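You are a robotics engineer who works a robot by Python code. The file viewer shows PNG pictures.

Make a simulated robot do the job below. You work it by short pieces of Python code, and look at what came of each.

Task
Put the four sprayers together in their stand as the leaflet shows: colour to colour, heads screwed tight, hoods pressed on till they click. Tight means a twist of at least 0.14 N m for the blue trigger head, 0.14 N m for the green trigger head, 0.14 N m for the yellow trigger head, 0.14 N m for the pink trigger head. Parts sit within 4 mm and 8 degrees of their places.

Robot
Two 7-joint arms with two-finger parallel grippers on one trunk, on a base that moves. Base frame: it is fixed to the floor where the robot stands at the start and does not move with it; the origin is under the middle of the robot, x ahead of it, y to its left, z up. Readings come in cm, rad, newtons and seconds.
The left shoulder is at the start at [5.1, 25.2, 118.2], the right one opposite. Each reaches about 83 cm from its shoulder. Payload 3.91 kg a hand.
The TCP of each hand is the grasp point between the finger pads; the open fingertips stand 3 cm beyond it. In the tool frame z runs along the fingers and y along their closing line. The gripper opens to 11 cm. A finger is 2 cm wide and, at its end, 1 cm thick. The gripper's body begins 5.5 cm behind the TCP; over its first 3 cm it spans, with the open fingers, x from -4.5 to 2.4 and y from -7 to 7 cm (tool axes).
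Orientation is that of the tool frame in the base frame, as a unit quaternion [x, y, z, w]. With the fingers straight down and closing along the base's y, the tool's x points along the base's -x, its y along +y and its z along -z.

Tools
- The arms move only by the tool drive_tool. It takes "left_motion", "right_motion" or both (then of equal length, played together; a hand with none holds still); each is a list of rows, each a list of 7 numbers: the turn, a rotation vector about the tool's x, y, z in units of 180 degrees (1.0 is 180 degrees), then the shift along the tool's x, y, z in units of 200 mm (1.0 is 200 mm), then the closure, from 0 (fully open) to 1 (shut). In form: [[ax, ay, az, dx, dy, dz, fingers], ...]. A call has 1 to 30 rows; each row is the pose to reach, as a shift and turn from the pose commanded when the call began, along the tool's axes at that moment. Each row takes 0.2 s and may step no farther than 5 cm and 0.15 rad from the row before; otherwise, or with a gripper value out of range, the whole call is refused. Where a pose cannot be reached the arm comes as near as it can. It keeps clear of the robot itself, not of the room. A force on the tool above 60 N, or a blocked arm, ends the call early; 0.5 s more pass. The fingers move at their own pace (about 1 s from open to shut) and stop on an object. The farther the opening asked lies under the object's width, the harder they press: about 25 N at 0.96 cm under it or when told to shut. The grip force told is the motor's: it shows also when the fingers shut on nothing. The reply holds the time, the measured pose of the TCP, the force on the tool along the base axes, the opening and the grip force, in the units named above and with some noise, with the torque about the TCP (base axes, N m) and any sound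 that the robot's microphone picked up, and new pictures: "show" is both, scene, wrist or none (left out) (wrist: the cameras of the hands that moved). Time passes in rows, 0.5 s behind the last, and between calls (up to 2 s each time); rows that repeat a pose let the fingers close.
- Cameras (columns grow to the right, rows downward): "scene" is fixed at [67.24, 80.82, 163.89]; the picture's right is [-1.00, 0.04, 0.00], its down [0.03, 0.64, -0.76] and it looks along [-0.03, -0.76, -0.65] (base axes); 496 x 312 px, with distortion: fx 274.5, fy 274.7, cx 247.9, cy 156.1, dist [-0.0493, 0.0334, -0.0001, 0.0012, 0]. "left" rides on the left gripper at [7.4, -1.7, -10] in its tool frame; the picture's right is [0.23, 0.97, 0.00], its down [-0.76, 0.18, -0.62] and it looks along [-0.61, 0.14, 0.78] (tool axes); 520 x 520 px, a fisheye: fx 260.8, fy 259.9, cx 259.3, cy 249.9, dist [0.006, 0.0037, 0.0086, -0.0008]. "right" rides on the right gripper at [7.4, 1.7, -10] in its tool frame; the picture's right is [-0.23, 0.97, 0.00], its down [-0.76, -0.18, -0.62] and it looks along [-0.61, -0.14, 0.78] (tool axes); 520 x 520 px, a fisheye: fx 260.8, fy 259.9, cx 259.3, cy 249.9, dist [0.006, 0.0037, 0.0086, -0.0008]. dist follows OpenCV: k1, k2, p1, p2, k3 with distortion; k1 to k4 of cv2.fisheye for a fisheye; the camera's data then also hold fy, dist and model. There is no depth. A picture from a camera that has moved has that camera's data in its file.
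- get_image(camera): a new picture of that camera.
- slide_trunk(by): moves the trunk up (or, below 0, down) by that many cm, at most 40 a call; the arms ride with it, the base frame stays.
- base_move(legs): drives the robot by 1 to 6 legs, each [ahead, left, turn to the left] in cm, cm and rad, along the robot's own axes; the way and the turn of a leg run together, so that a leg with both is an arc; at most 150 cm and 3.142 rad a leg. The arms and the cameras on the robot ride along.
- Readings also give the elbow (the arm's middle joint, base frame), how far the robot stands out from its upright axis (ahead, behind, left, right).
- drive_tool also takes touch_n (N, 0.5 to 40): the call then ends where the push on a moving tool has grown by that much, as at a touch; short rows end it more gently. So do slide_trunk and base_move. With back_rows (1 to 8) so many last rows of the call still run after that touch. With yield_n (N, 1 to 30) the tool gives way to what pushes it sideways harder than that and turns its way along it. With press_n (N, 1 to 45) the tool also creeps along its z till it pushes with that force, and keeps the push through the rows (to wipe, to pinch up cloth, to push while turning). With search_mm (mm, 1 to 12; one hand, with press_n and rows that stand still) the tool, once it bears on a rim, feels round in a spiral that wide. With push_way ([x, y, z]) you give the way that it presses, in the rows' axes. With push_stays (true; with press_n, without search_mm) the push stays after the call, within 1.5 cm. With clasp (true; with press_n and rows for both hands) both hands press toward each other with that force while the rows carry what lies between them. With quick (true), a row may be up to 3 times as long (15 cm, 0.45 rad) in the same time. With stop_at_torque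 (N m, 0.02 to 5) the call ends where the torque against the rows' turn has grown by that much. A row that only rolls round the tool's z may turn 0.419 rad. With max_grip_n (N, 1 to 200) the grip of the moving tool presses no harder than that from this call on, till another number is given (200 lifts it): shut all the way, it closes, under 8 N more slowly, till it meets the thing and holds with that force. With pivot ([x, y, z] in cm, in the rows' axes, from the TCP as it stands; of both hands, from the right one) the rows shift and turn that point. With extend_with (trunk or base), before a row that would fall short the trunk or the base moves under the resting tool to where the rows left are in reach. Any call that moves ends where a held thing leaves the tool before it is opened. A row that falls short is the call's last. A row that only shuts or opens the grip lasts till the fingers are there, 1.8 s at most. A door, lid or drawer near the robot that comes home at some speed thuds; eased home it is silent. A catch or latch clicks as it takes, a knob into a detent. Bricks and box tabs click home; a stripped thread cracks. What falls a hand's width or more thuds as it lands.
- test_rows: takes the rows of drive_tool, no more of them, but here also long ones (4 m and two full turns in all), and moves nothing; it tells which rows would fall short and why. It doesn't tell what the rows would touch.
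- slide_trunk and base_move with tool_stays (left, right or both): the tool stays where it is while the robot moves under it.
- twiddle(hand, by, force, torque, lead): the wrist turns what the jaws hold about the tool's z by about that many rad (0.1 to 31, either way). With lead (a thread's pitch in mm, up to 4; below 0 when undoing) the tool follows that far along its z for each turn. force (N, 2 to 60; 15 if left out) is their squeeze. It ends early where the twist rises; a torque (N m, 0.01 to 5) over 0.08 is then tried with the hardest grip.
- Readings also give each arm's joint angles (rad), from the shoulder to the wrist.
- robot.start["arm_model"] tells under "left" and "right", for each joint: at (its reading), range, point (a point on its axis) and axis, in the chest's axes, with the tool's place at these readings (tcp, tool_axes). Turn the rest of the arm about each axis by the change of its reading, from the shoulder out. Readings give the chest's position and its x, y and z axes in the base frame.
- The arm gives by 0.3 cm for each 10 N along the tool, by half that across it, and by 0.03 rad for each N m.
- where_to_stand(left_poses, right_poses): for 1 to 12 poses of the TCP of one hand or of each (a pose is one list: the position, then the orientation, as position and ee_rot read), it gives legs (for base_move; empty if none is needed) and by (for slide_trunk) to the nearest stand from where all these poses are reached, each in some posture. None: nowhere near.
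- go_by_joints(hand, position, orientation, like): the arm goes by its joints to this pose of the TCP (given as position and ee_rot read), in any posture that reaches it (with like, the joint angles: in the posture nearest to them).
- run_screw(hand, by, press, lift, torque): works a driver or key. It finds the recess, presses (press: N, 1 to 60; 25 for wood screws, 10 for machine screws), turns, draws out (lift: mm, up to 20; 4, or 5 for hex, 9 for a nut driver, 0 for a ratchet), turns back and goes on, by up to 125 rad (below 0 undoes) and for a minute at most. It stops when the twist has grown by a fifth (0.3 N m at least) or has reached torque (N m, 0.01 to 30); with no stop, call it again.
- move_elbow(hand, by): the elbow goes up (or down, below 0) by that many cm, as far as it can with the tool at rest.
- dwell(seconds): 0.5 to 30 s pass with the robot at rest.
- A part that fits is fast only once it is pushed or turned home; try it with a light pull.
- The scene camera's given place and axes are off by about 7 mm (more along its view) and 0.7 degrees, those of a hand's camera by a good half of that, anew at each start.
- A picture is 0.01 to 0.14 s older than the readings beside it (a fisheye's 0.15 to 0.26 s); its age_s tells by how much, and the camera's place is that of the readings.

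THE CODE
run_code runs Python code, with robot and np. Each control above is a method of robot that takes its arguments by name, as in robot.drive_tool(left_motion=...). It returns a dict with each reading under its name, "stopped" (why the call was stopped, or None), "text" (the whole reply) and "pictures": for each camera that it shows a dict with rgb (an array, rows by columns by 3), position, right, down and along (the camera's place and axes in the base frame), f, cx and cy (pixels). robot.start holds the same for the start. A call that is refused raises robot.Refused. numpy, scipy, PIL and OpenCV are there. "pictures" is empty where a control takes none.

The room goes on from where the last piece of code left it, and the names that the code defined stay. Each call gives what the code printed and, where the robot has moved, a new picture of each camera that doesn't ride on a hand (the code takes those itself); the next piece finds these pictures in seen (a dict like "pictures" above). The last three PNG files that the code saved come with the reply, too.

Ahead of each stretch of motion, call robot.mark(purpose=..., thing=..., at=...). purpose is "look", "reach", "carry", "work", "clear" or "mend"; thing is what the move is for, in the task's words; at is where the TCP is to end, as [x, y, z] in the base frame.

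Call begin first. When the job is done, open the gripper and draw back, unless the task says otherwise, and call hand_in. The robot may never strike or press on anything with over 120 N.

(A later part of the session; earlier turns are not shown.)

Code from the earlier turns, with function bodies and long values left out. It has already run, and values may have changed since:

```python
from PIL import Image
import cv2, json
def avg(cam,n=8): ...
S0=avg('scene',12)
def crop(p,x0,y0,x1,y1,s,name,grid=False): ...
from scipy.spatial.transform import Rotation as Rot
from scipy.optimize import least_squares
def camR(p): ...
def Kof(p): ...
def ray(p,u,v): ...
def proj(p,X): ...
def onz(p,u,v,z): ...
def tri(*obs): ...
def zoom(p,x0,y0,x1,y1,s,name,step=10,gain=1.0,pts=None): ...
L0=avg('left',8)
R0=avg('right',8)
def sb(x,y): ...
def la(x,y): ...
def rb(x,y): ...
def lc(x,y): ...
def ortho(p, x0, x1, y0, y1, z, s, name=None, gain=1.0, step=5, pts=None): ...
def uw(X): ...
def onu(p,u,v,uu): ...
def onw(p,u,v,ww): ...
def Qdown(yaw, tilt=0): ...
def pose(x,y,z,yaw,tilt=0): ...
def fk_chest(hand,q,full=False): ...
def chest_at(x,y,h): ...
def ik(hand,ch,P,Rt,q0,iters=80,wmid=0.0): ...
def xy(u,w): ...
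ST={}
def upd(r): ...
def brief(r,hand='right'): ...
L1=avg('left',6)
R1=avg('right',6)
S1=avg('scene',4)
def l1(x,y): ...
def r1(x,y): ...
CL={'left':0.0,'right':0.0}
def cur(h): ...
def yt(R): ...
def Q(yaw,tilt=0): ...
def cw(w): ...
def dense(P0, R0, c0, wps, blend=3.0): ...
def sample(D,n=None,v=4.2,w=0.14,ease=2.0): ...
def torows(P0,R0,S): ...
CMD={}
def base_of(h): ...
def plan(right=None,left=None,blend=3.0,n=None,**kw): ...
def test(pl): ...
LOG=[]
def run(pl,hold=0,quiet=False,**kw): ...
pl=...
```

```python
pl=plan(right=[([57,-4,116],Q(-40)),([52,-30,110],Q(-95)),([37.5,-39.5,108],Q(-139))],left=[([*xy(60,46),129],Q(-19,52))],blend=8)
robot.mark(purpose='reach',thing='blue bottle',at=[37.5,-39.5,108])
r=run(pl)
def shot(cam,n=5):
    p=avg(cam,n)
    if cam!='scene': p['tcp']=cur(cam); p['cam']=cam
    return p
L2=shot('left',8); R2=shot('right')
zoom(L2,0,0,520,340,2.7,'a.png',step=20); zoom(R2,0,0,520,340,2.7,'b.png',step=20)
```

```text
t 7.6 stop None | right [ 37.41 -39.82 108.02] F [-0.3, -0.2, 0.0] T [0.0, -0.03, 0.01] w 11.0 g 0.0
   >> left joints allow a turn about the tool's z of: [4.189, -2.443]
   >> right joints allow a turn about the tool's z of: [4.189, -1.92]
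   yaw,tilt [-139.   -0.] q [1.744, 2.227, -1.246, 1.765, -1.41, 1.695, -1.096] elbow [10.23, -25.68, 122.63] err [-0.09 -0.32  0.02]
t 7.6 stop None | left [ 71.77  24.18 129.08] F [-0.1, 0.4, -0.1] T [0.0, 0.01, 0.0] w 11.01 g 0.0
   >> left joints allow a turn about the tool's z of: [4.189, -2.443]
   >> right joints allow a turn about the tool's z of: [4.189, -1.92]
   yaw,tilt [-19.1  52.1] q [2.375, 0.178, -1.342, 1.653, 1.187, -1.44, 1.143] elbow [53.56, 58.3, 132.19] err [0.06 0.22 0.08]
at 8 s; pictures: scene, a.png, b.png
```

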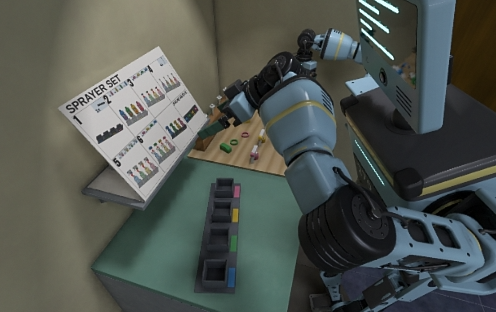

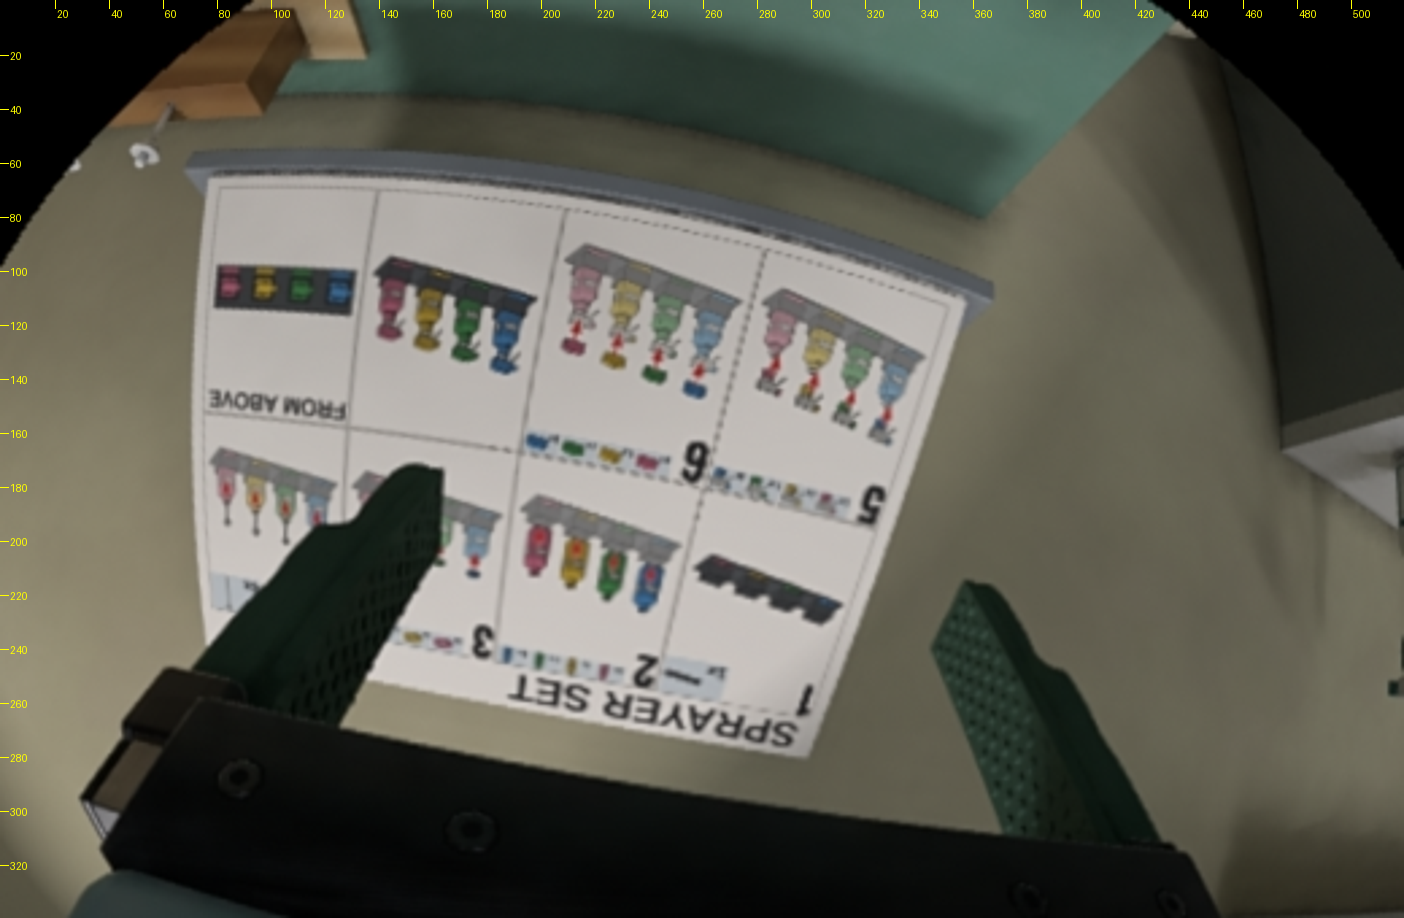

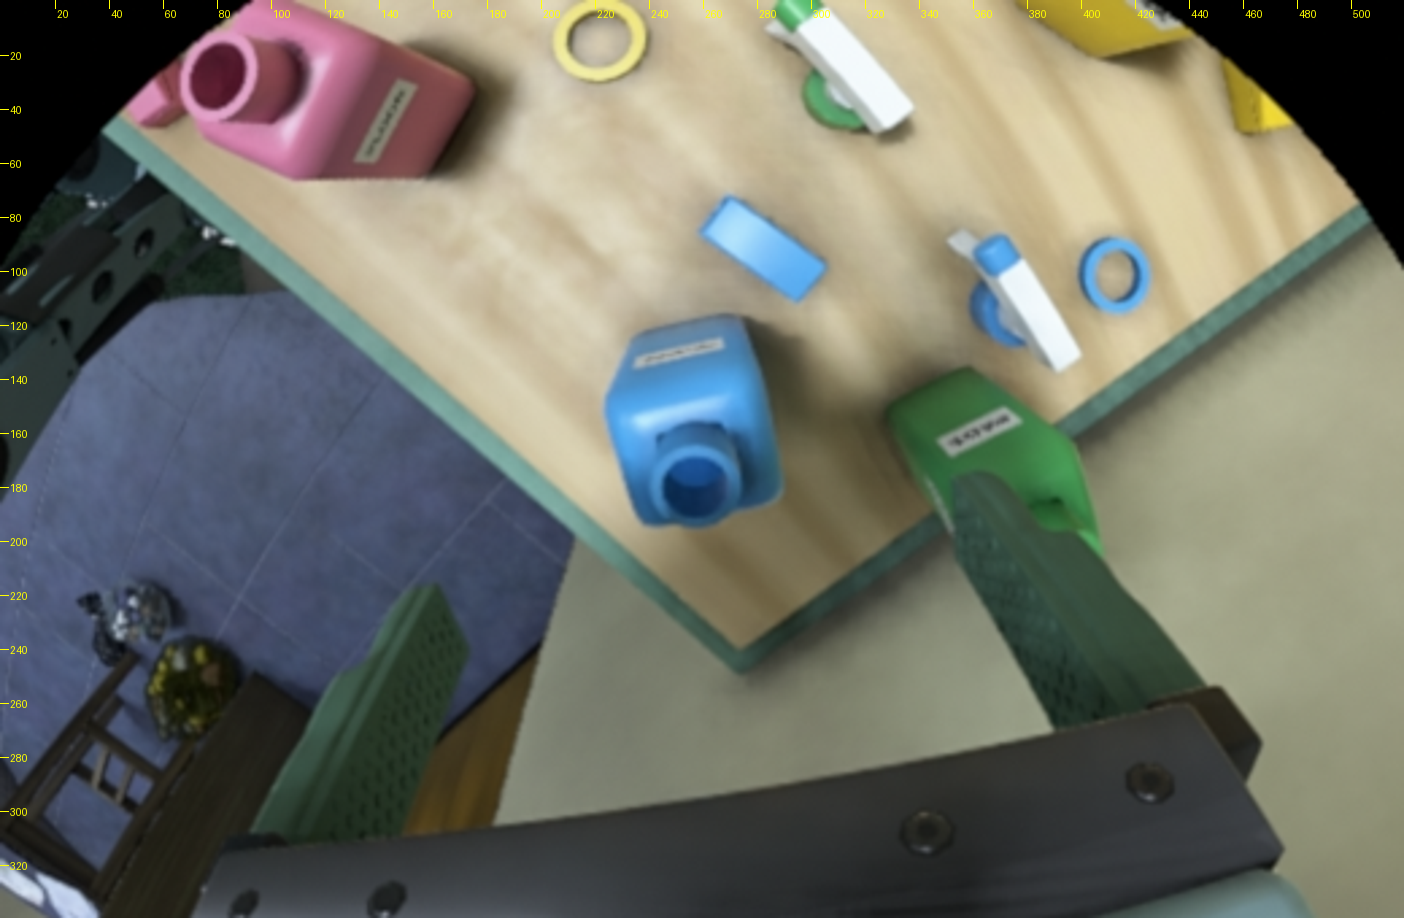

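```python
L2=shot('left',24)
def l2(x,y): return (L2,x/2.7-.5,y/2.7-.5)
A=tri(l2(808,757),(S0,58,108)); B=tri(l2(965,296),(S0,145,201)); C=tri(l2(209,178),(S0,206.5,117)); print(A,B,C,uw(A[0]),uw(B[0]),uw(C[0]))
e1=tri(l2(995,291),(S0,143.5,207.5)); e2=tri(l2(188,160),(S0,209,119.5)); print(e1,e2,uw(e1[0]),uw(e2[0]))
A,B,C=A[0],B[0],C[0]
def planeview(p,O,ex,ey,a0,a1,b0,b1,W,H,name,gain=1.0):
    a,b=np.meshgrid(np.linspace(a0,a1,W),np.linspace(b0,b1,H))
    uv=proj(p,O+a.reshape(-1,1)*ex+b.reshape(-1,1)*ey).astype(np.float32)
    o=cv2.remap(p['rgb'].astype(np.float32),uv[:,0].reshape(H,W),uv[:,1].reshape(H,W),cv2.INTER_LANCZOS4)
    o=o+0.8*(o-cv2.GaussianBlur(o,(0,0),5))
    Image.fromarray(np.clip(o*gain,0,255).astype(np.uint8)).save(name)
planeview(L2,A,C-B,B-A,0,.52,.5,1,1400,950,'a.png',1.2)
planeview(L2,A,C-B,B-A,.48,1,.5,1,1400,950,'b.png',1.2)
planeview(L2,A,C-B,B-A,0.2,1,0.05,.55,1500,700,'c.png',1.2)
```

```text
(array([107.42,  25.8 , 133.36]), [0.24, 0.24]) (array([ 93.22,  30.67, 106.56]), [0.07, 0.07]) (array([ 79.21, -10.2 , 107.  ]), [0.22, 0.22]) [ 93.2  59.4 133.4] [ 78.2  59.3 106.6] [ 78.2  16.1 107. ]
(array([ 93.4 ,  32.33, 105.77]), [0.02, 0.02]) (array([ 78.58, -12.4 , 104.99]), [0.25, 0.25]) [ 77.8  61.  105.8] [ 78.3  13.9 105. ]
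at 8 s; pictures: a.png, b.png, c.png
```

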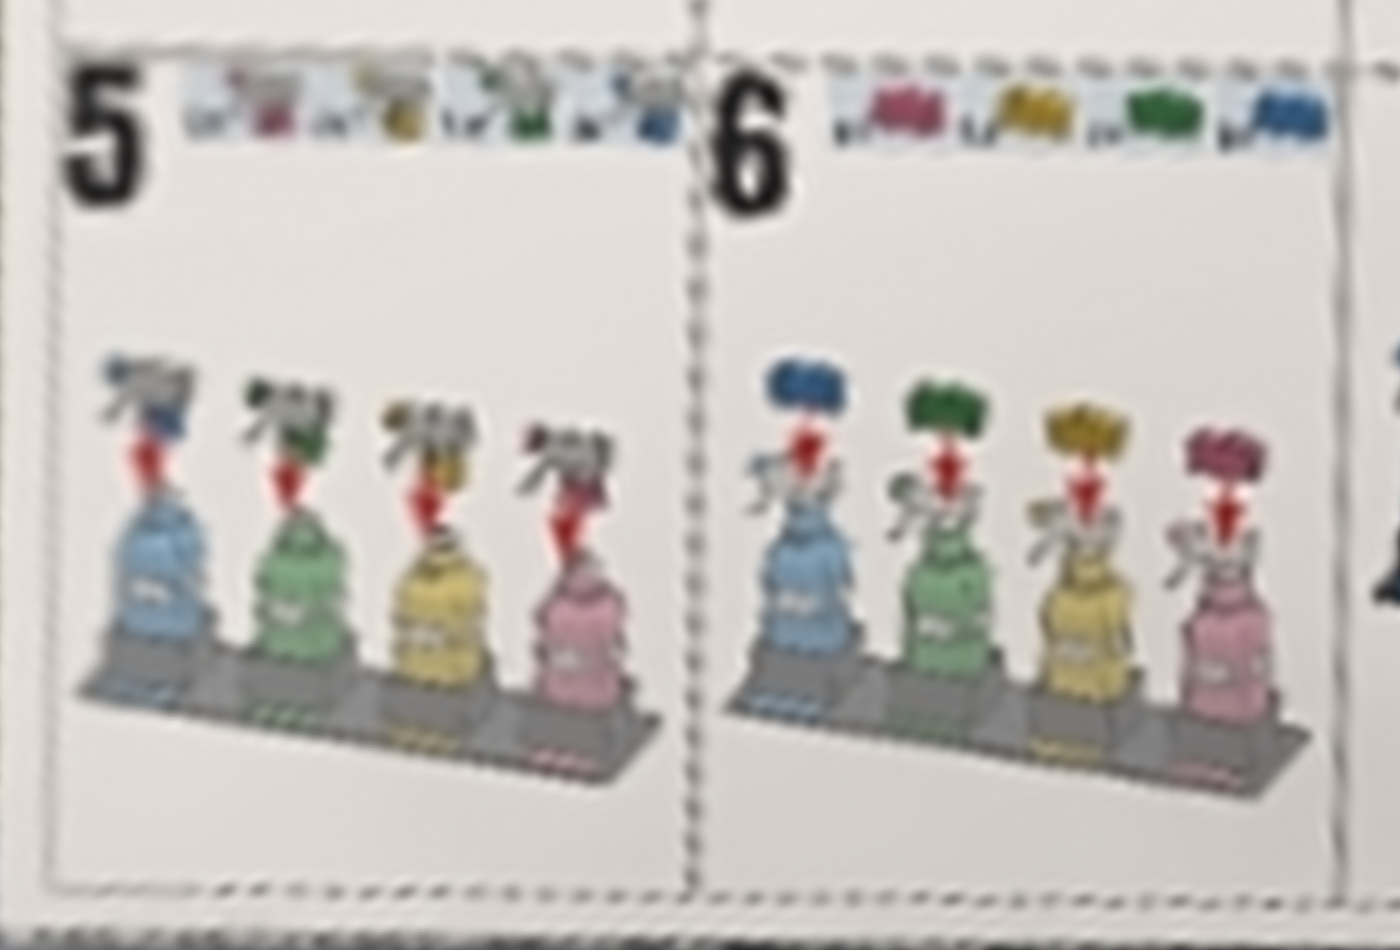

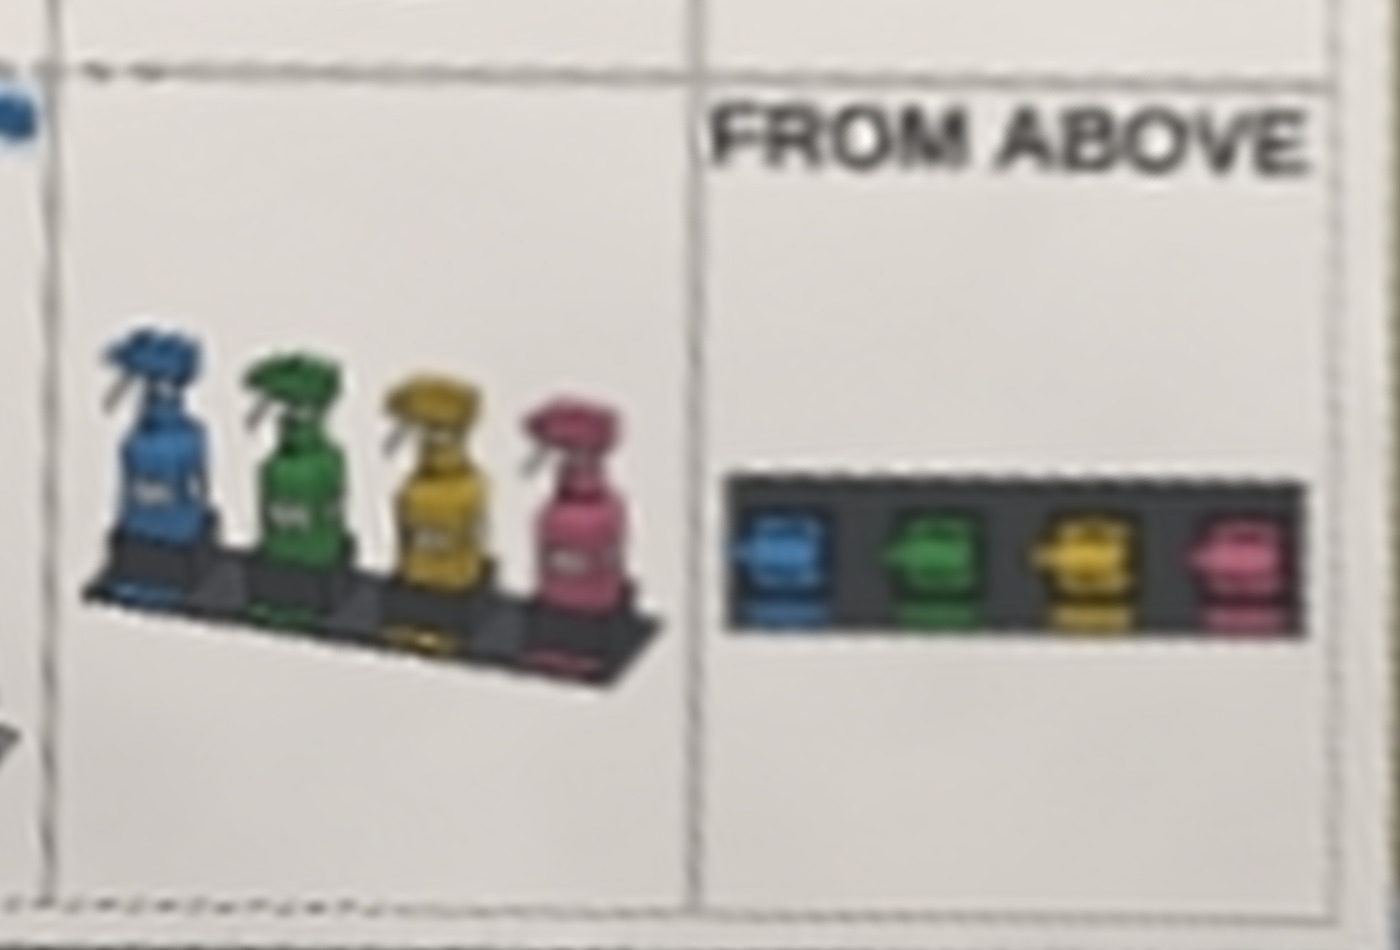

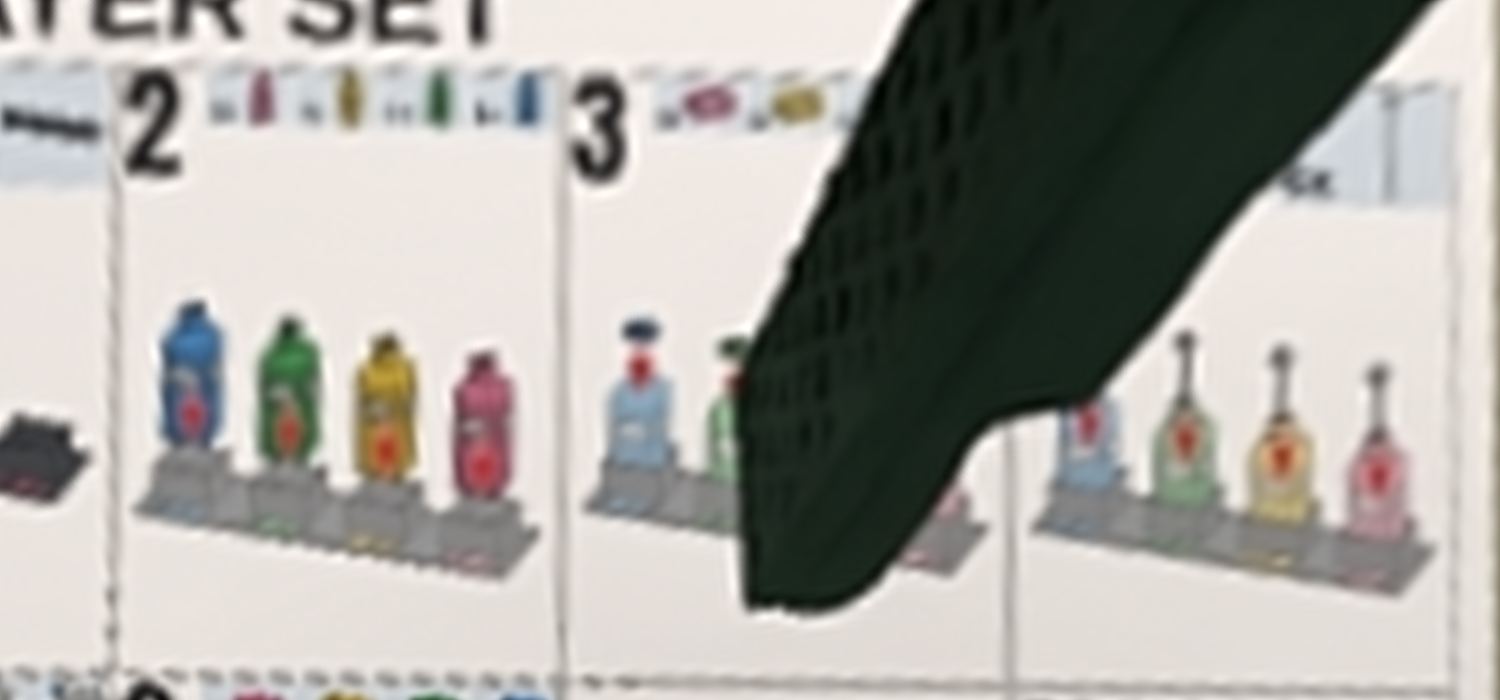

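```python
def settcp(p,cam,st): p['cam']=cam; p['tcp']=(np.array(st[cam+'_position'],float),Rot.from_quat(st[cam+'_ee_rot']))
# the tool's pose for each picture follows from the camera's given pose
def nominal(cam):
    s=1 if cam=='right' else -1
    return np.array([7.4,1.7*s,-10.])
for nm,p,cam in [('R2',R2,'right'),('L2',L2,'left')]:
    P,R=p['tcp']; print(nm,R.inv().apply(p['position']-P).round(3),(R.inv().as_matrix()@camR(p)).T.round(4))
rs=[robot.get_image(camera='right') for i in range(6)]
print(rs[0].keys()); print(rs[0]['text'])
print(np.array([r['pictures']['right']['position'] for r in rs]),np.array([r['pictures']['right']['along'] for r in rs]))
P,R=R2['tcp']
tips=np.array([[x,y,z] for x in(-1,1) for y in(-5.5,5.5) for z in(3,2,1,0,-1,-2)])
uv=proj(R2,P+R.apply(tips))
zoom(R2,100,195,200,315,9,'a.png',gain=1.6,pts=uv); zoom(R2,335,160,445,280,9,'b.png',gain=1.6,pts=uv)
```

```text
R2 [  7.414   1.684 -10.048] [[-0.2267  0.974  -0.0033]
 [-0.7627 -0.1796 -0.6213]
 [-0.6057 -0.1384  0.7835]]
L2 [  7.235  -1.872 -10.203] [[ 0.2292  0.9734 -0.0044]
 [-0.7632  0.1768 -0.6216]
 [-0.6043  0.1458  0.7834]]
dict_keys(['stopped', 'text', 'taken', 'pictures'])
taken
[[ 44.12 -36.25 118.07]
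 [ 44.12 -36.25 118.07]
 [ 44.12 -36.25 118.07]
 [ 44.12 -36.25 118.07]
 [ 44.12 -36.25 118.07]
 [ 44.12 -36.25 118.07]] [[-0.5487 -0.2911 -0.7837]
 [-0.5487 -0.2911 -0.7837]
 [-0.5487 -0.2911 -0.7837]
 [-0.5487 -0.2911 -0.7837]
 [-0.5487 -0.2911 -0.7837]
 [-0.5487 -0.2911 -0.7837]]
at 8 s; pictures: a.png, b.png
```

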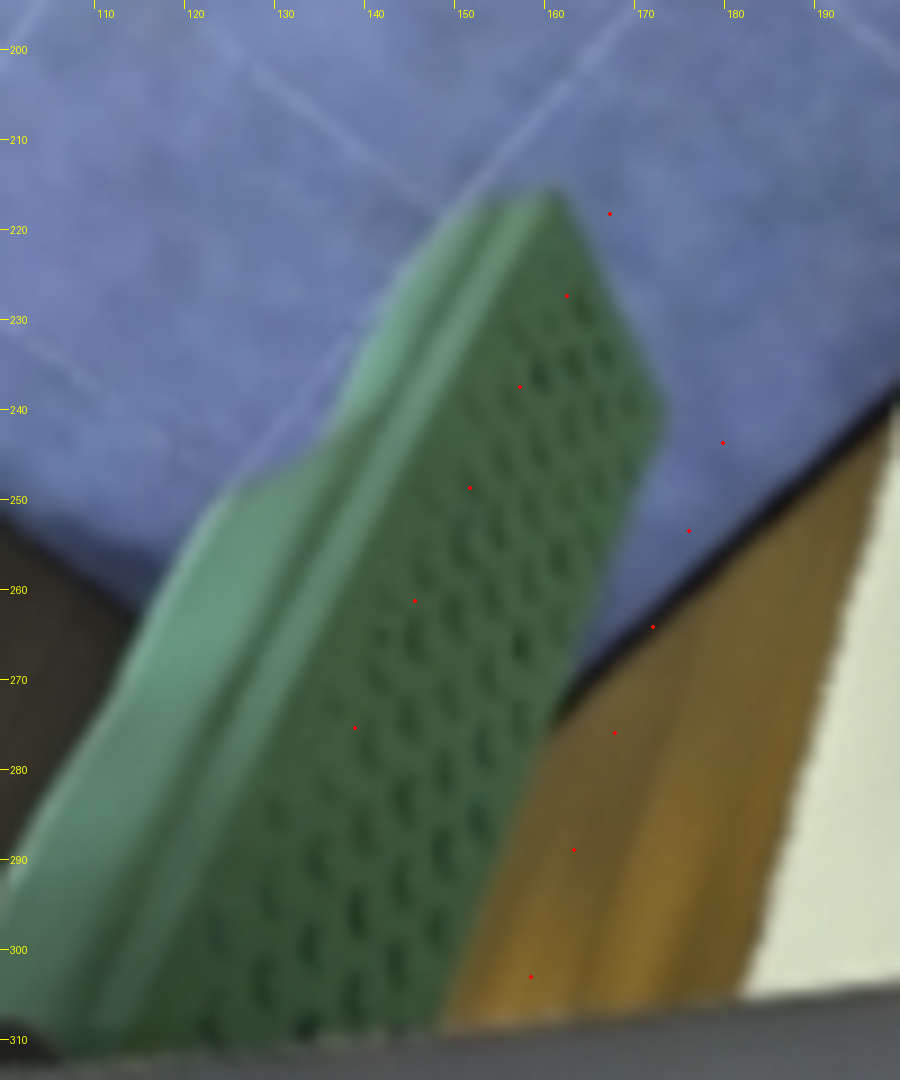

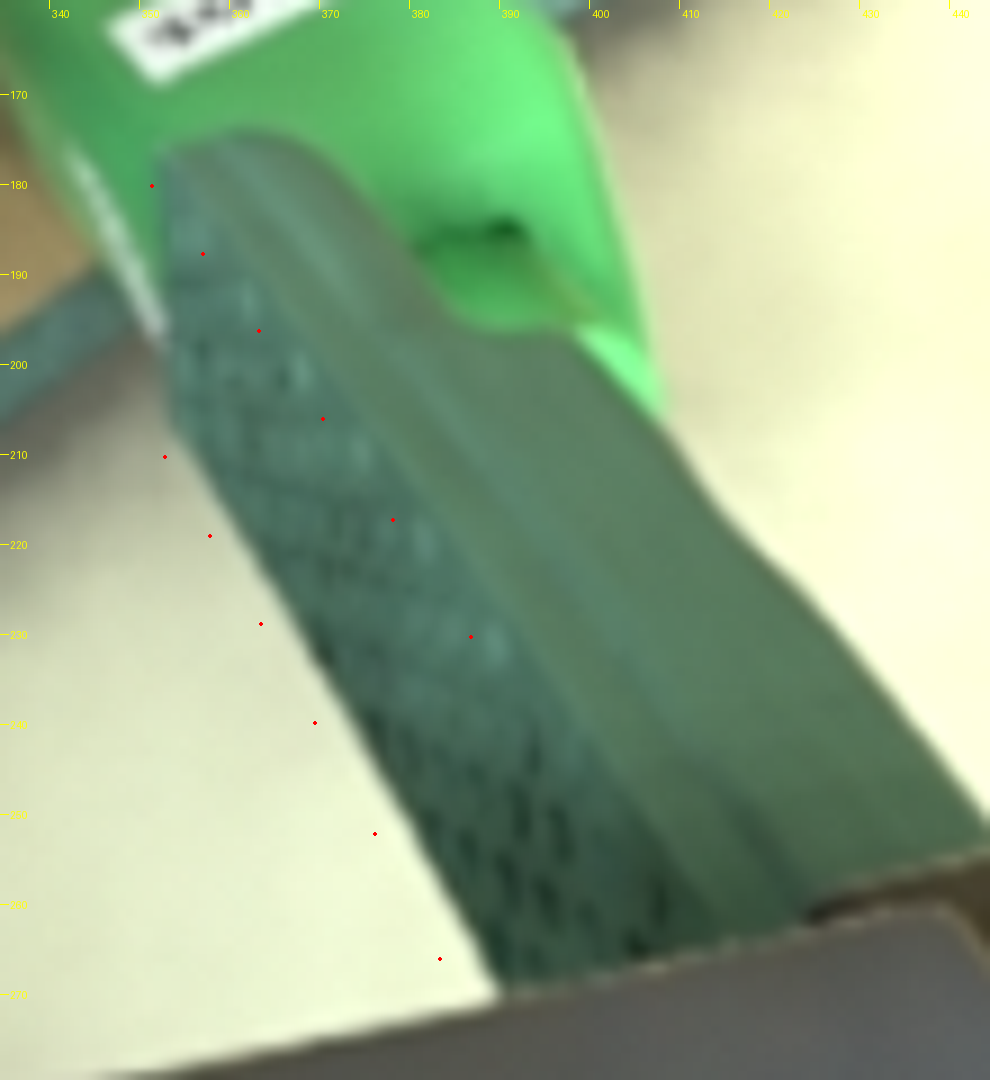

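```python
zoom(R2,30,0,260,130,6,'a.png'); zoom(R2,215,0,445,260,5,'b.png'); zoom(R1,50,90,290,300,6,'c.png',gain=1.2)
```

```text
at 8 s; pictures: a.png, b.png, c.png
```

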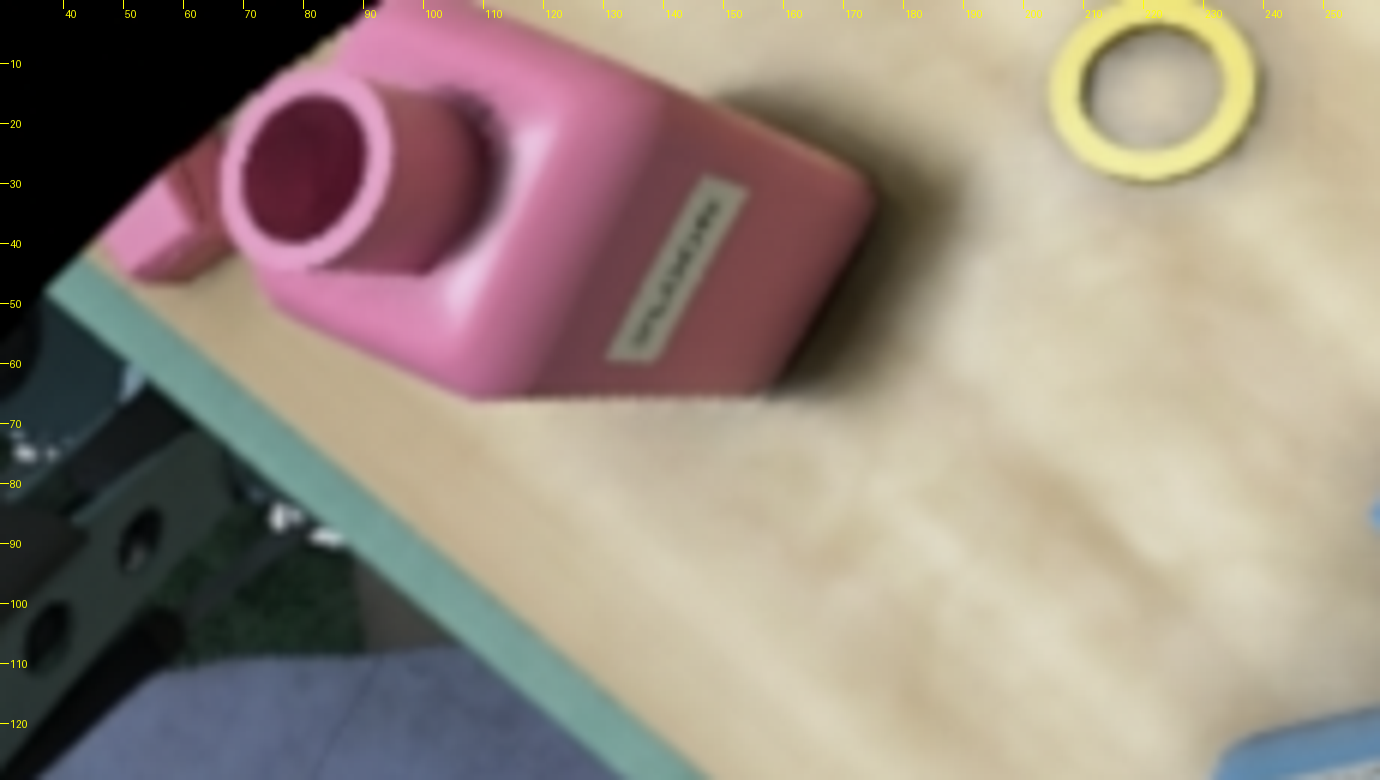

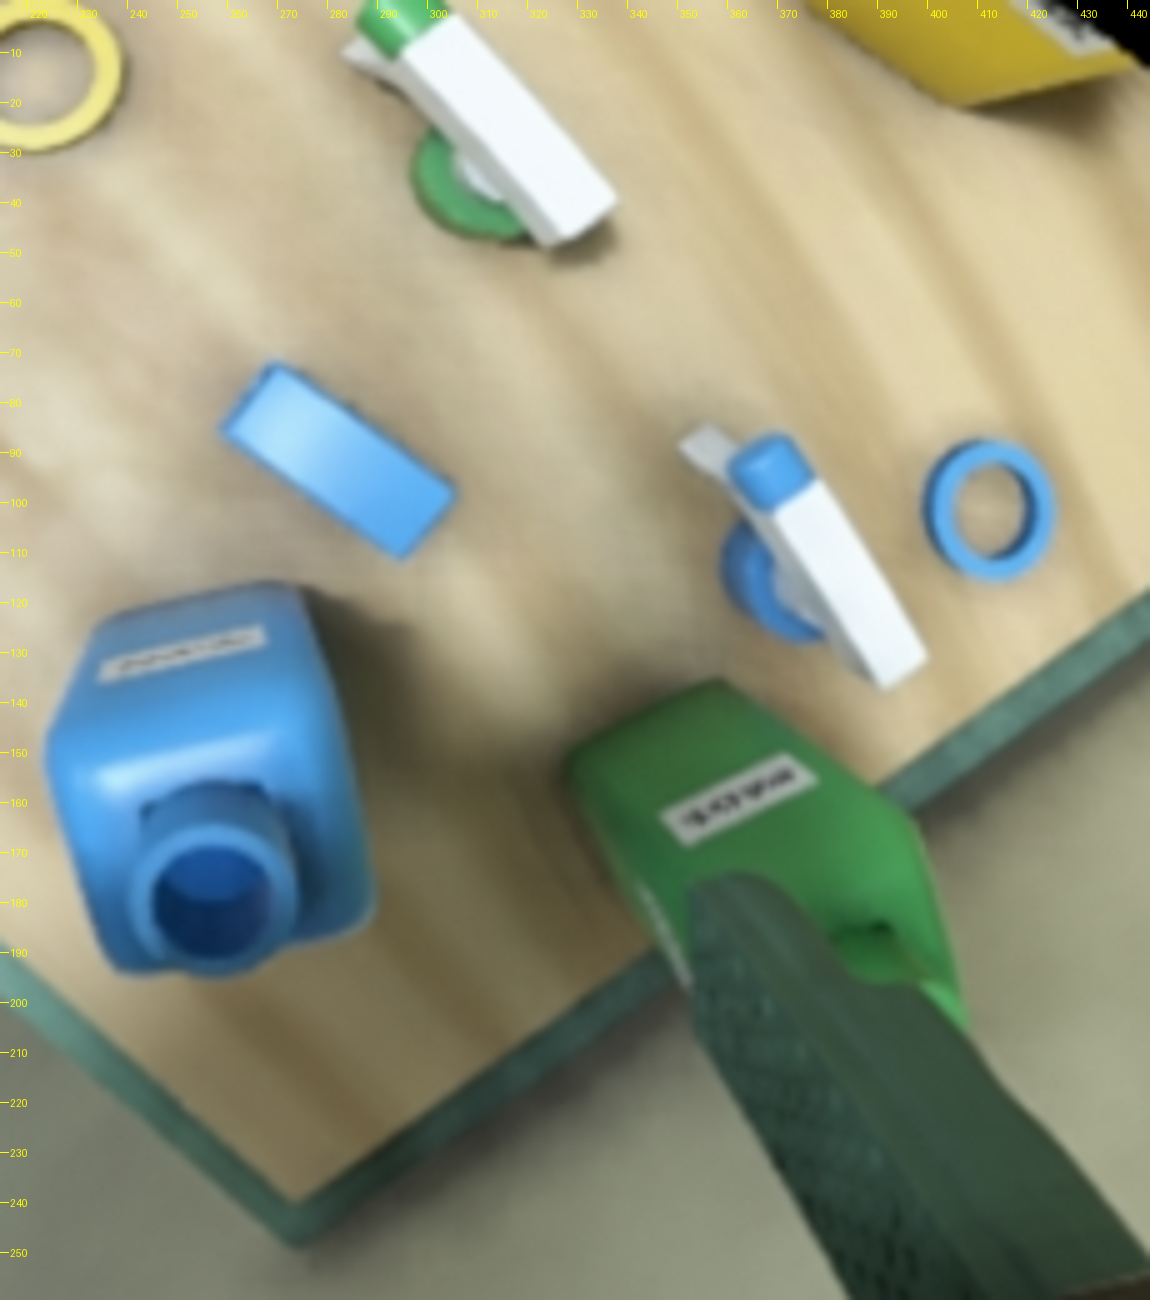

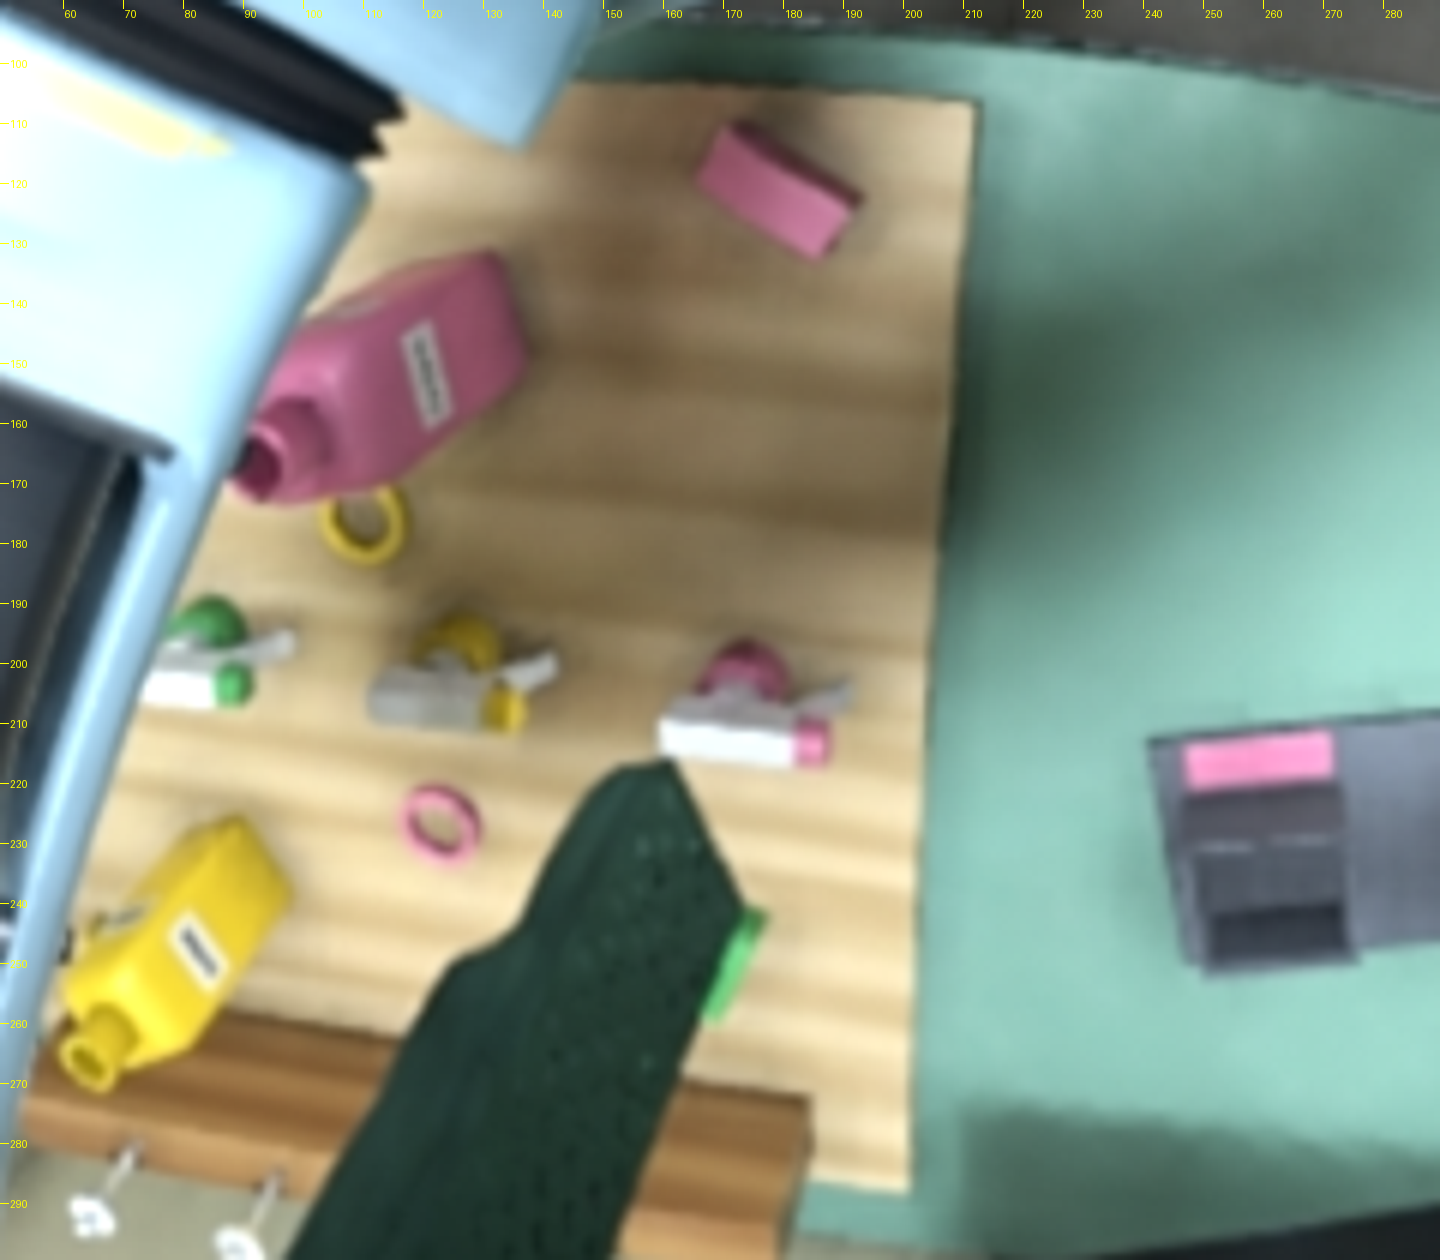

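```python
for p,c in [(S0,'scene'),(S1,'scene'),(L0,'left'),(L1,'left'),(L2,'left'),(R0,'right'),(R1,'right'),(R2,'right')]: p['cam']=c
def keepraw(p):
    if 'raw' not in p: 
        u_,s_,vt=np.linalg.svd(camR(p)); p['raw']=(np.array(p['position'],float),u_@vt)
for p in (S0,S1,L0,L1,L2,R0,R1,R2): keepraw(p)
MOUNT={}
for cam,obs in [('right',[(R0,[21.86,-20.41,128.91],[0,1,0,.001]),(R1,[42.57,8.85,128.73],[-.026,1,0,.001])]),('left',[(L0,[43,4.62,114.5],[-.001,1,0,0]),(L1,[62.41,34.96,114.43],[-.027,1,0,0])])]:
    for p,P,q in obs:
        R=Rot.from_quat(q); print(cam,R.inv().apply(p['raw'][0]-P).round(3),(R.inv().as_matrix()@p['raw'][1]).T.round(4).tolist())
for cam,s in(('right',1),('left',-1)):
    t=np.array([7.35,1.7*s,-10.0]); az=np.arctan2(t[1],t[0]); 
    rt=np.array([-np.sin(az),np.cos(az),0]); el=np.arcsin(0.6236); al=np.array([-np.cos(az)*np.sin(el),-np.sin(az)*np.sin(el),np.cos(el)])
    MOUNT[cam]=(t,np.stack([rt,np.cross(al,rt),al],1)); print(MOUNT[cam][1].T.round(4).tolist())
def toolpose(p):
    t,M=MOUNT[p['cam']]; R=p['raw'][1]@M.T
    return p['raw'][0]-R@t,Rot.from_matrix(R)
print(toolpose(R2)[0],toolpose(L2)[0],yt(toolpose(R2)[1]))
DEL={'scene':np.zeros(6),'left':np.zeros(6),'right':np.zeros(6)}
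def apply_cal(p,D=None):
    dl=(D or DEL)[p['cam']]; P,M=p['raw']; M2=M@Rot.from_rotvec(dl[3:]).as_matrix()
    p['position']=P+M@dl[:3]; p['right'],p['down'],p['along']=M2.T
    return p
def r2a(x,y): return (R2,30+x/6-.5,y/6-.5)
def r2b(x,y): return (R2,215+x/5-.5,y/5-.5)
def r1c(x,y): return (R1,50+x/6-.5,90+y/6-.5)
def sa(x,y): return (S0,180+x/9-.5,165+y/9-.5)
PT={'pmouth':[sb(1030,410),la(268,345),rb(804,486),r2a(305,171),r1c(252,467)],
 'bmouth':[rb(290,449),r2b(211,901)],
 'ymouth':[sb(579,184),r1c(88,1064)],
 'pring':[sb(587,537),la(393,846),rb(677,677),r1c(440,826)],
 'yring':[sb(864,565),la(423,443),rb(670,452),r1c(364,519),r2a(1154,87)],
 'gring':[sb(487,603),rb(795,725)],
 'bring':[sb(751,316),r2b(990,510)],
 'bc1':[sb(1133,941),rb(1226,182),r1c(976,102),(L0,235.5,97)],
 'bc2':[rb(80,80),r2b(296,1203)],
 'bc3':[r1c(909,1191),sb(67,729),l1(53,559),l2(369,58)],
 'ynoz':[sb(727,563),la(507,760),rb(812,612),r1c(505,710)],
 'gnoz':[sb(785,428),la(188,593),rb(556,592),r1c(233,686)],
 'pnoz':[sb(652,718),rb(1054,630),r1c(812,745)],
 'bnoz':[rb(303,569),r2b(770,470)],
 'ptag':[sa(513,240),lc(303,192),l1(234,336),r1c(1259,759)],
 'ytag':[sa(497,453),lc(678,280),l1(386,368),r1(827,573)],
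 'gtag':[sa(482,706),lc(1012,360),l1(560,414)],
 'btag':[sa(463,1012),l1(737,469)],
 'plabel':[sb(1018,558),la(560,296),r1c(427,374)],
 'ylabel':[sb(587,320),la(52,908),r1c(198,952),rb(486,797)],
 'gback':[la(48,555),rb(437,603),r2b(619,202)],
 'tcorner':[l1(1028,354),r1(1193,420),(L0,444.5,247.5)],
 'lfA':[l2(808,757),(S0,58,108)],'lfB':[l2(965,296),(S0,145,201)]}
FING={'right':[((1,-1),161.0,215.3),((-1,-1),173.3,240.0),((1,1),351.7,176.5),((-1,1),353.3,206.5)],
      'left':[((1,-1),163.8,173.2),((-1,-1),162.7,203.5),((1,1),357.0,214.3),((-1,1),344.3,239.5)]}
FREF={'right':R2,'left':L2}
def BA(verbose=True):
    names=list(PT); views={id(o[0]):o[0] for k in PT for o in PT[k]}
    for v in views.values(): apply_cal(v)
    X0=np.array([tri(*PT[k])[0] for k in names]); cams=['scene','left','right']
    def res(x,detail=False):
        D={c:x[6*i:6*i+6] for i,c in enumerate(cams)}; a,b,zt=x[18:21]; X=x[21:].reshape(-1,3)
        for v in list(views.values())+list(FREF.values()): apply_cal(v,D)
        out=[];det=[]
        for k,Xk in zip(names,X):
            e=[proj(p,Xk)[0]-(u,v) for p,u,v in PT[k]]; out+=list(np.ravel(e)/0.5); det.append((k,Xk.round(2),np.round(np.linalg.norm(e,axis=1),1)))
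        for c in FING:
            P,R=toolpose(FREF[c]); e=[proj(FREF[c],P+R.apply([s[0]*a,s[1]*b,zt]))[0]-(u,v) for s,u,v in FING[c]]; out+=list(np.ravel(e)/0.6); det.append((c,np.round(e,1).tolist()))
        out+=[(a-1)/.05,(b-5.5)/.03,(zt-3)/.2]
        for c,s in zip(cams,(1,.6,.6)): out+=list(D[c][:3]/(.5*s))+list(D[c][3:]/(.009*s))
        return det if detail else np.array(out)
    s=least_squares(res,np.r_[np.concatenate([DEL[c] for c in cams]),1,5.5,3,X0.ravel()],loss='soft_l1',f_scale=1.5,x_scale='jac')
    det=res(s.x,True); sd=np.sqrt(np.diag(np.linalg.inv(s.jac.T@s.jac)))
    for i,c in enumerate(cams): DEL[c]=s.x[6*i:6*i+6].copy(); print(c,DEL[c][:3].round(2),np.degrees(DEL[c][3:]).round(2),'sd',sd[6*i:6*i+3].round(2),np.degrees(sd[6*i+3:6*i+6]).round(2))
    print('finger',s.x[18:21].round(2))
    if verbose:
        for q in det: print(*q)
    return {k:v for k,v in zip(names,s.x[21:].reshape(-1,3))}
XP=BA()
```

```text
right [ 7.291  1.68  -9.755] [[-0.2278, 0.9737, -0.0013], [-0.761, -0.1789, -0.6236], [-0.6074, -0.1411, 0.7817]]
right [  7.304   1.652 -10.145] [[-0.2286, 0.9735, -0.0005], [-0.7623, -0.1793, -0.6219], [-0.6055, -0.1418, 0.7831]]
left [  7.294  -1.775 -10.04 ] [[0.2256, 0.9742, 0.001], [-0.7615, 0.177, -0.6235], [-0.6076, 0.1399, 0.7818]]
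left [  7.353  -1.706 -10.13 ] [[0.227, 0.9739, -0.0007], [-0.7622, 0.1772, -0.6226], [-0.6062, 0.1419, 0.7825]]
[[-0.2253, 0.9743, 0.0], [-0.7616, -0.1762, -0.6236], [-0.6076, -0.1405, 0.7817]]
[[0.2253, 0.9743, 0.0], [-0.7616, 0.1762, -0.6236], [-0.6076, 0.1405, 0.7817]]
[ 37.48419517 -39.77168248 108.04621096] [ 71.64058418  24.11211533 129.2500675 ] (np.float64(-139.11668034310264), np.float64(-0.16040705491326013))
scene [-0.03 -0.32  1.35] [ 0.31 -0.07  0.05] sd [0.33 0.29 0.35] [0.16 0.16 0.18]
left [-0.02  0.37  0.48] [ 0.5  -0.19 -0.37] sd [0.04 0.09 0.13] [0.16 0.12 0.07]
right [0.1  0.19 0.25] [ 0.1   0.38 -0.09] sd [0.03 0.09 0.13] [0.1  0.08 0.07]
finger [0.96 5.56 2.89]
pmouth [ 42.76 -21.88  98.25] [0.3 0.2 0.9 0.1 0.8]
bmouth [ 36.5  -40.33  98.18] [0. 0.]
ymouth [ 63.82 -45.92  98.35] [0.3 0.1]
pring [ 63.92 -32.37  84.05] [0.2 0.1 0.2 0.2]
yring [ 49.09 -29.    84.04] [0.2 1.  0.5 0.1 0.2]
gring [ 69.51 -26.52  83.87] [0.2 0.1]
bring [ 52.78 -55.5   84.08] [0.3 0.1]
bc1 [40.19 -0.1  83.39] [0.3 0.3 0.2 0.3]
bc2 [ 22.63 -50.77  83.03] [0.4 0.3]
bc3 [ 91.12 -18.01  82.87] [0.5 0.4 1.  0.7]
ynoz [ 57.22 -23.47  88.42] [0.3 0.3 0.2 0.1]
gnoz [ 52.9  -35.65  88.6 ] [0.1 0.1 0.2 0.1]
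pnoz [ 61.55 -11.39  88.24] [0.2 0.3 0.3]
bnoz [ 48.85 -48.03  88.09] [0.4 0.1]
ptag [68.59  4.73 82.83] [0.2 0.2 0.1 0.3]
ytag [69.34 16.29 82.67] [0.3 0.1 0.3 0.4]
gtag [70.09 27.9  82.49] [0.2 0.4 0.2]
btag [70.77 39.51 82.23] [0.1 0. ]
plabel [ 43.03 -18.86  91.54] [0.1 0.2 0.4]
ylabel [ 63.44 -42.81  91.7 ] [0.3 0.2 0.1 0.1]
gback [ 51.7  -41.57  89.2 ] [0.1 0.2 0.1]
tcorner [57.21 54.35 81.99] [0.9 0.6 0.8]
lfA [106.8   25.44 133.41] [0.1 0.1]
lfB [ 92.7   30.2  107.26] [0.2 0.3]
right [[0.2, 0.1], [0.2, 0.4], [0.1, -0.1], [-0.3, -0.3]]
left [[0.4, -0.0], [0.0, 0.0], [-0.2, 0.0], [-0.1, 0.3]]
at 8 s; pictures: none, as the robot has not moved
```

```python
print(R0['raw'][0],R1['raw'][0],L0['raw'][0],L1['raw'][0])
for i in range(3):
    r=upd(robot.dwell(seconds=0.5))
    p=robot.get_image(camera='right')['pictures']['right']; p['cam']='right'; keepraw(p)
    print(r['time'],r['right_position'],r['right_ee_rot'],toolpose(p)[0].round(2),toolpose(p)[1].as_quat().round(4),r['right_joint angles'],r['chest position'],r['robot x, y, heading'],r['right_wrist_force'],r['right_wrist_torque'])
```

```text
[ 14.55 -18.73 138.65] [ 35.17  10.12 138.86] [ 35.71   2.83 124.54] [ 55.16  32.86 124.56]
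8.1 [37.44, -39.79, 108.03] [0.936, 0.351, -0.001, 0.0] [ 37.5  -39.56 108.1 ] [ 9.369e-01  3.496e-01  6.000e-04 -1.000e-04] [1.744, 2.227, -1.244, 1.765, -1.41, 1.696, -1.096] [22.9, 28.41, 118.89] [19.89, 28.1, 0.056] [-0.3, 0.4, 1.0] [0.0, 0.01, -0.01]
8.6 [37.44, -39.79, 108.03] [0.936, 0.352, 0.001, 0.0] [ 37.51 -39.56 108.1 ] [ 9.368e-01  3.498e-01  6.000e-04 -1.000e-04] [1.744, 2.227, -1.244, 1.765, -1.41, 1.696, -1.096] [22.9, 28.42, 118.89] [19.89, 28.1, 0.056] [1.2, -0.1, 0.4] [-0.01, 0.0, -0.02]
9.1 [37.44, -39.79, 108.03] [0.936, 0.352, 0.001, 0.0] [ 37.52 -39.56 108.1 ] [ 9.368e-01  3.498e-01  6.000e-04 -1.000e-04] [1.744, 2.227, -1.244, 1.765, -1.41, 1.696, -1.096] [22.9, 28.42, 118.89] [19.89, 28.1, 0.056] [0.0, -0.3, 0.3] [-0.01, -0.01, -0.01]
at 9 s; pictures: scene
```

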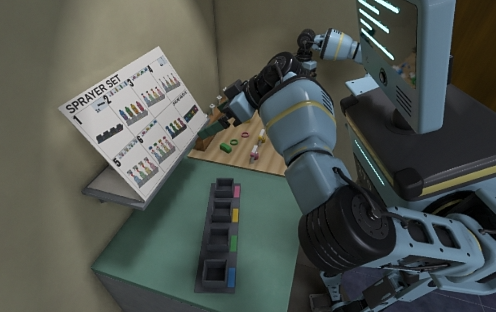

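```python
def shot(cam,n=5):
    p=avg(cam,n); p['cam']=cam; keepraw(p); apply_cal(p)
    if cam!='scene': p['read']=cur(cam); p['cmd']=CMD.get(cam); p['q']=ST[cam+'_joint angles']
    return p
R2b=shot('right'); L2b=shot('left')
def shift(a,b,x0,y0,x1,y1):
    A=a['rgb'][y0:y1,x0:x1].mean(2).astype(np.float32);B=b['rgb'][y0:y1,x0:x1].mean(2).astype(np.float32)
    w=np.eye(2,3,dtype=np.float32); cv2.findTransformECC(A,B,w,cv2.MOTION_TRANSLATION); return w[:,2].round(2)
print(shift(R2,R2b,215,110,300,200),proj(R2b,XP['bmouth'])-proj(R2,XP['bmouth']))
print(shift(R2,R2b,340,70,430,140),proj(R2b,XP['bring'])-proj(R2,XP['bring']))
print(shift(L2,L2b,200,80,340,200),proj(L2b,XP['lfB'])-proj(L2,XP['lfB']),toolpose(L2b)[0],toolpose(L2)[0],cur('left')[0],CMD['left'][0])
def fkw(h,st=None):
    st=st or ST; P,T=fk_chest(h,st[h+'_joint angles']); C=np.array(st['chest axes']).T
    return np.array(st['chest position'])+C@P
print(fkw('right'),fkw('left'),fkw('right',robot.start),fkw('left',robot.start))
```

```text
[-0.15  0.52] [[2.29206888 0.96891103]]
[-0.16  0.72] [[1.09362771 1.0262188 ]]
[-0.21 -0.97] [[-0.2853151  0.0243745]] [ 71.63160478  24.14710781 129.24170024] [ 71.64058418  24.11211533 129.2500675 ] [ 71.76  24.21 129.08] [ 71.70724964  23.95976521 129.        ]
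[ 37.31326594 -39.58762356 108.2712685 ] [ 71.50362873  24.15340172 129.27420002] [ 21.75586685 -20.40171447 128.71397132] [ 42.93855093   4.50651697 114.39857936]
at 9 s; pictures: none, as the robot has not moved
```

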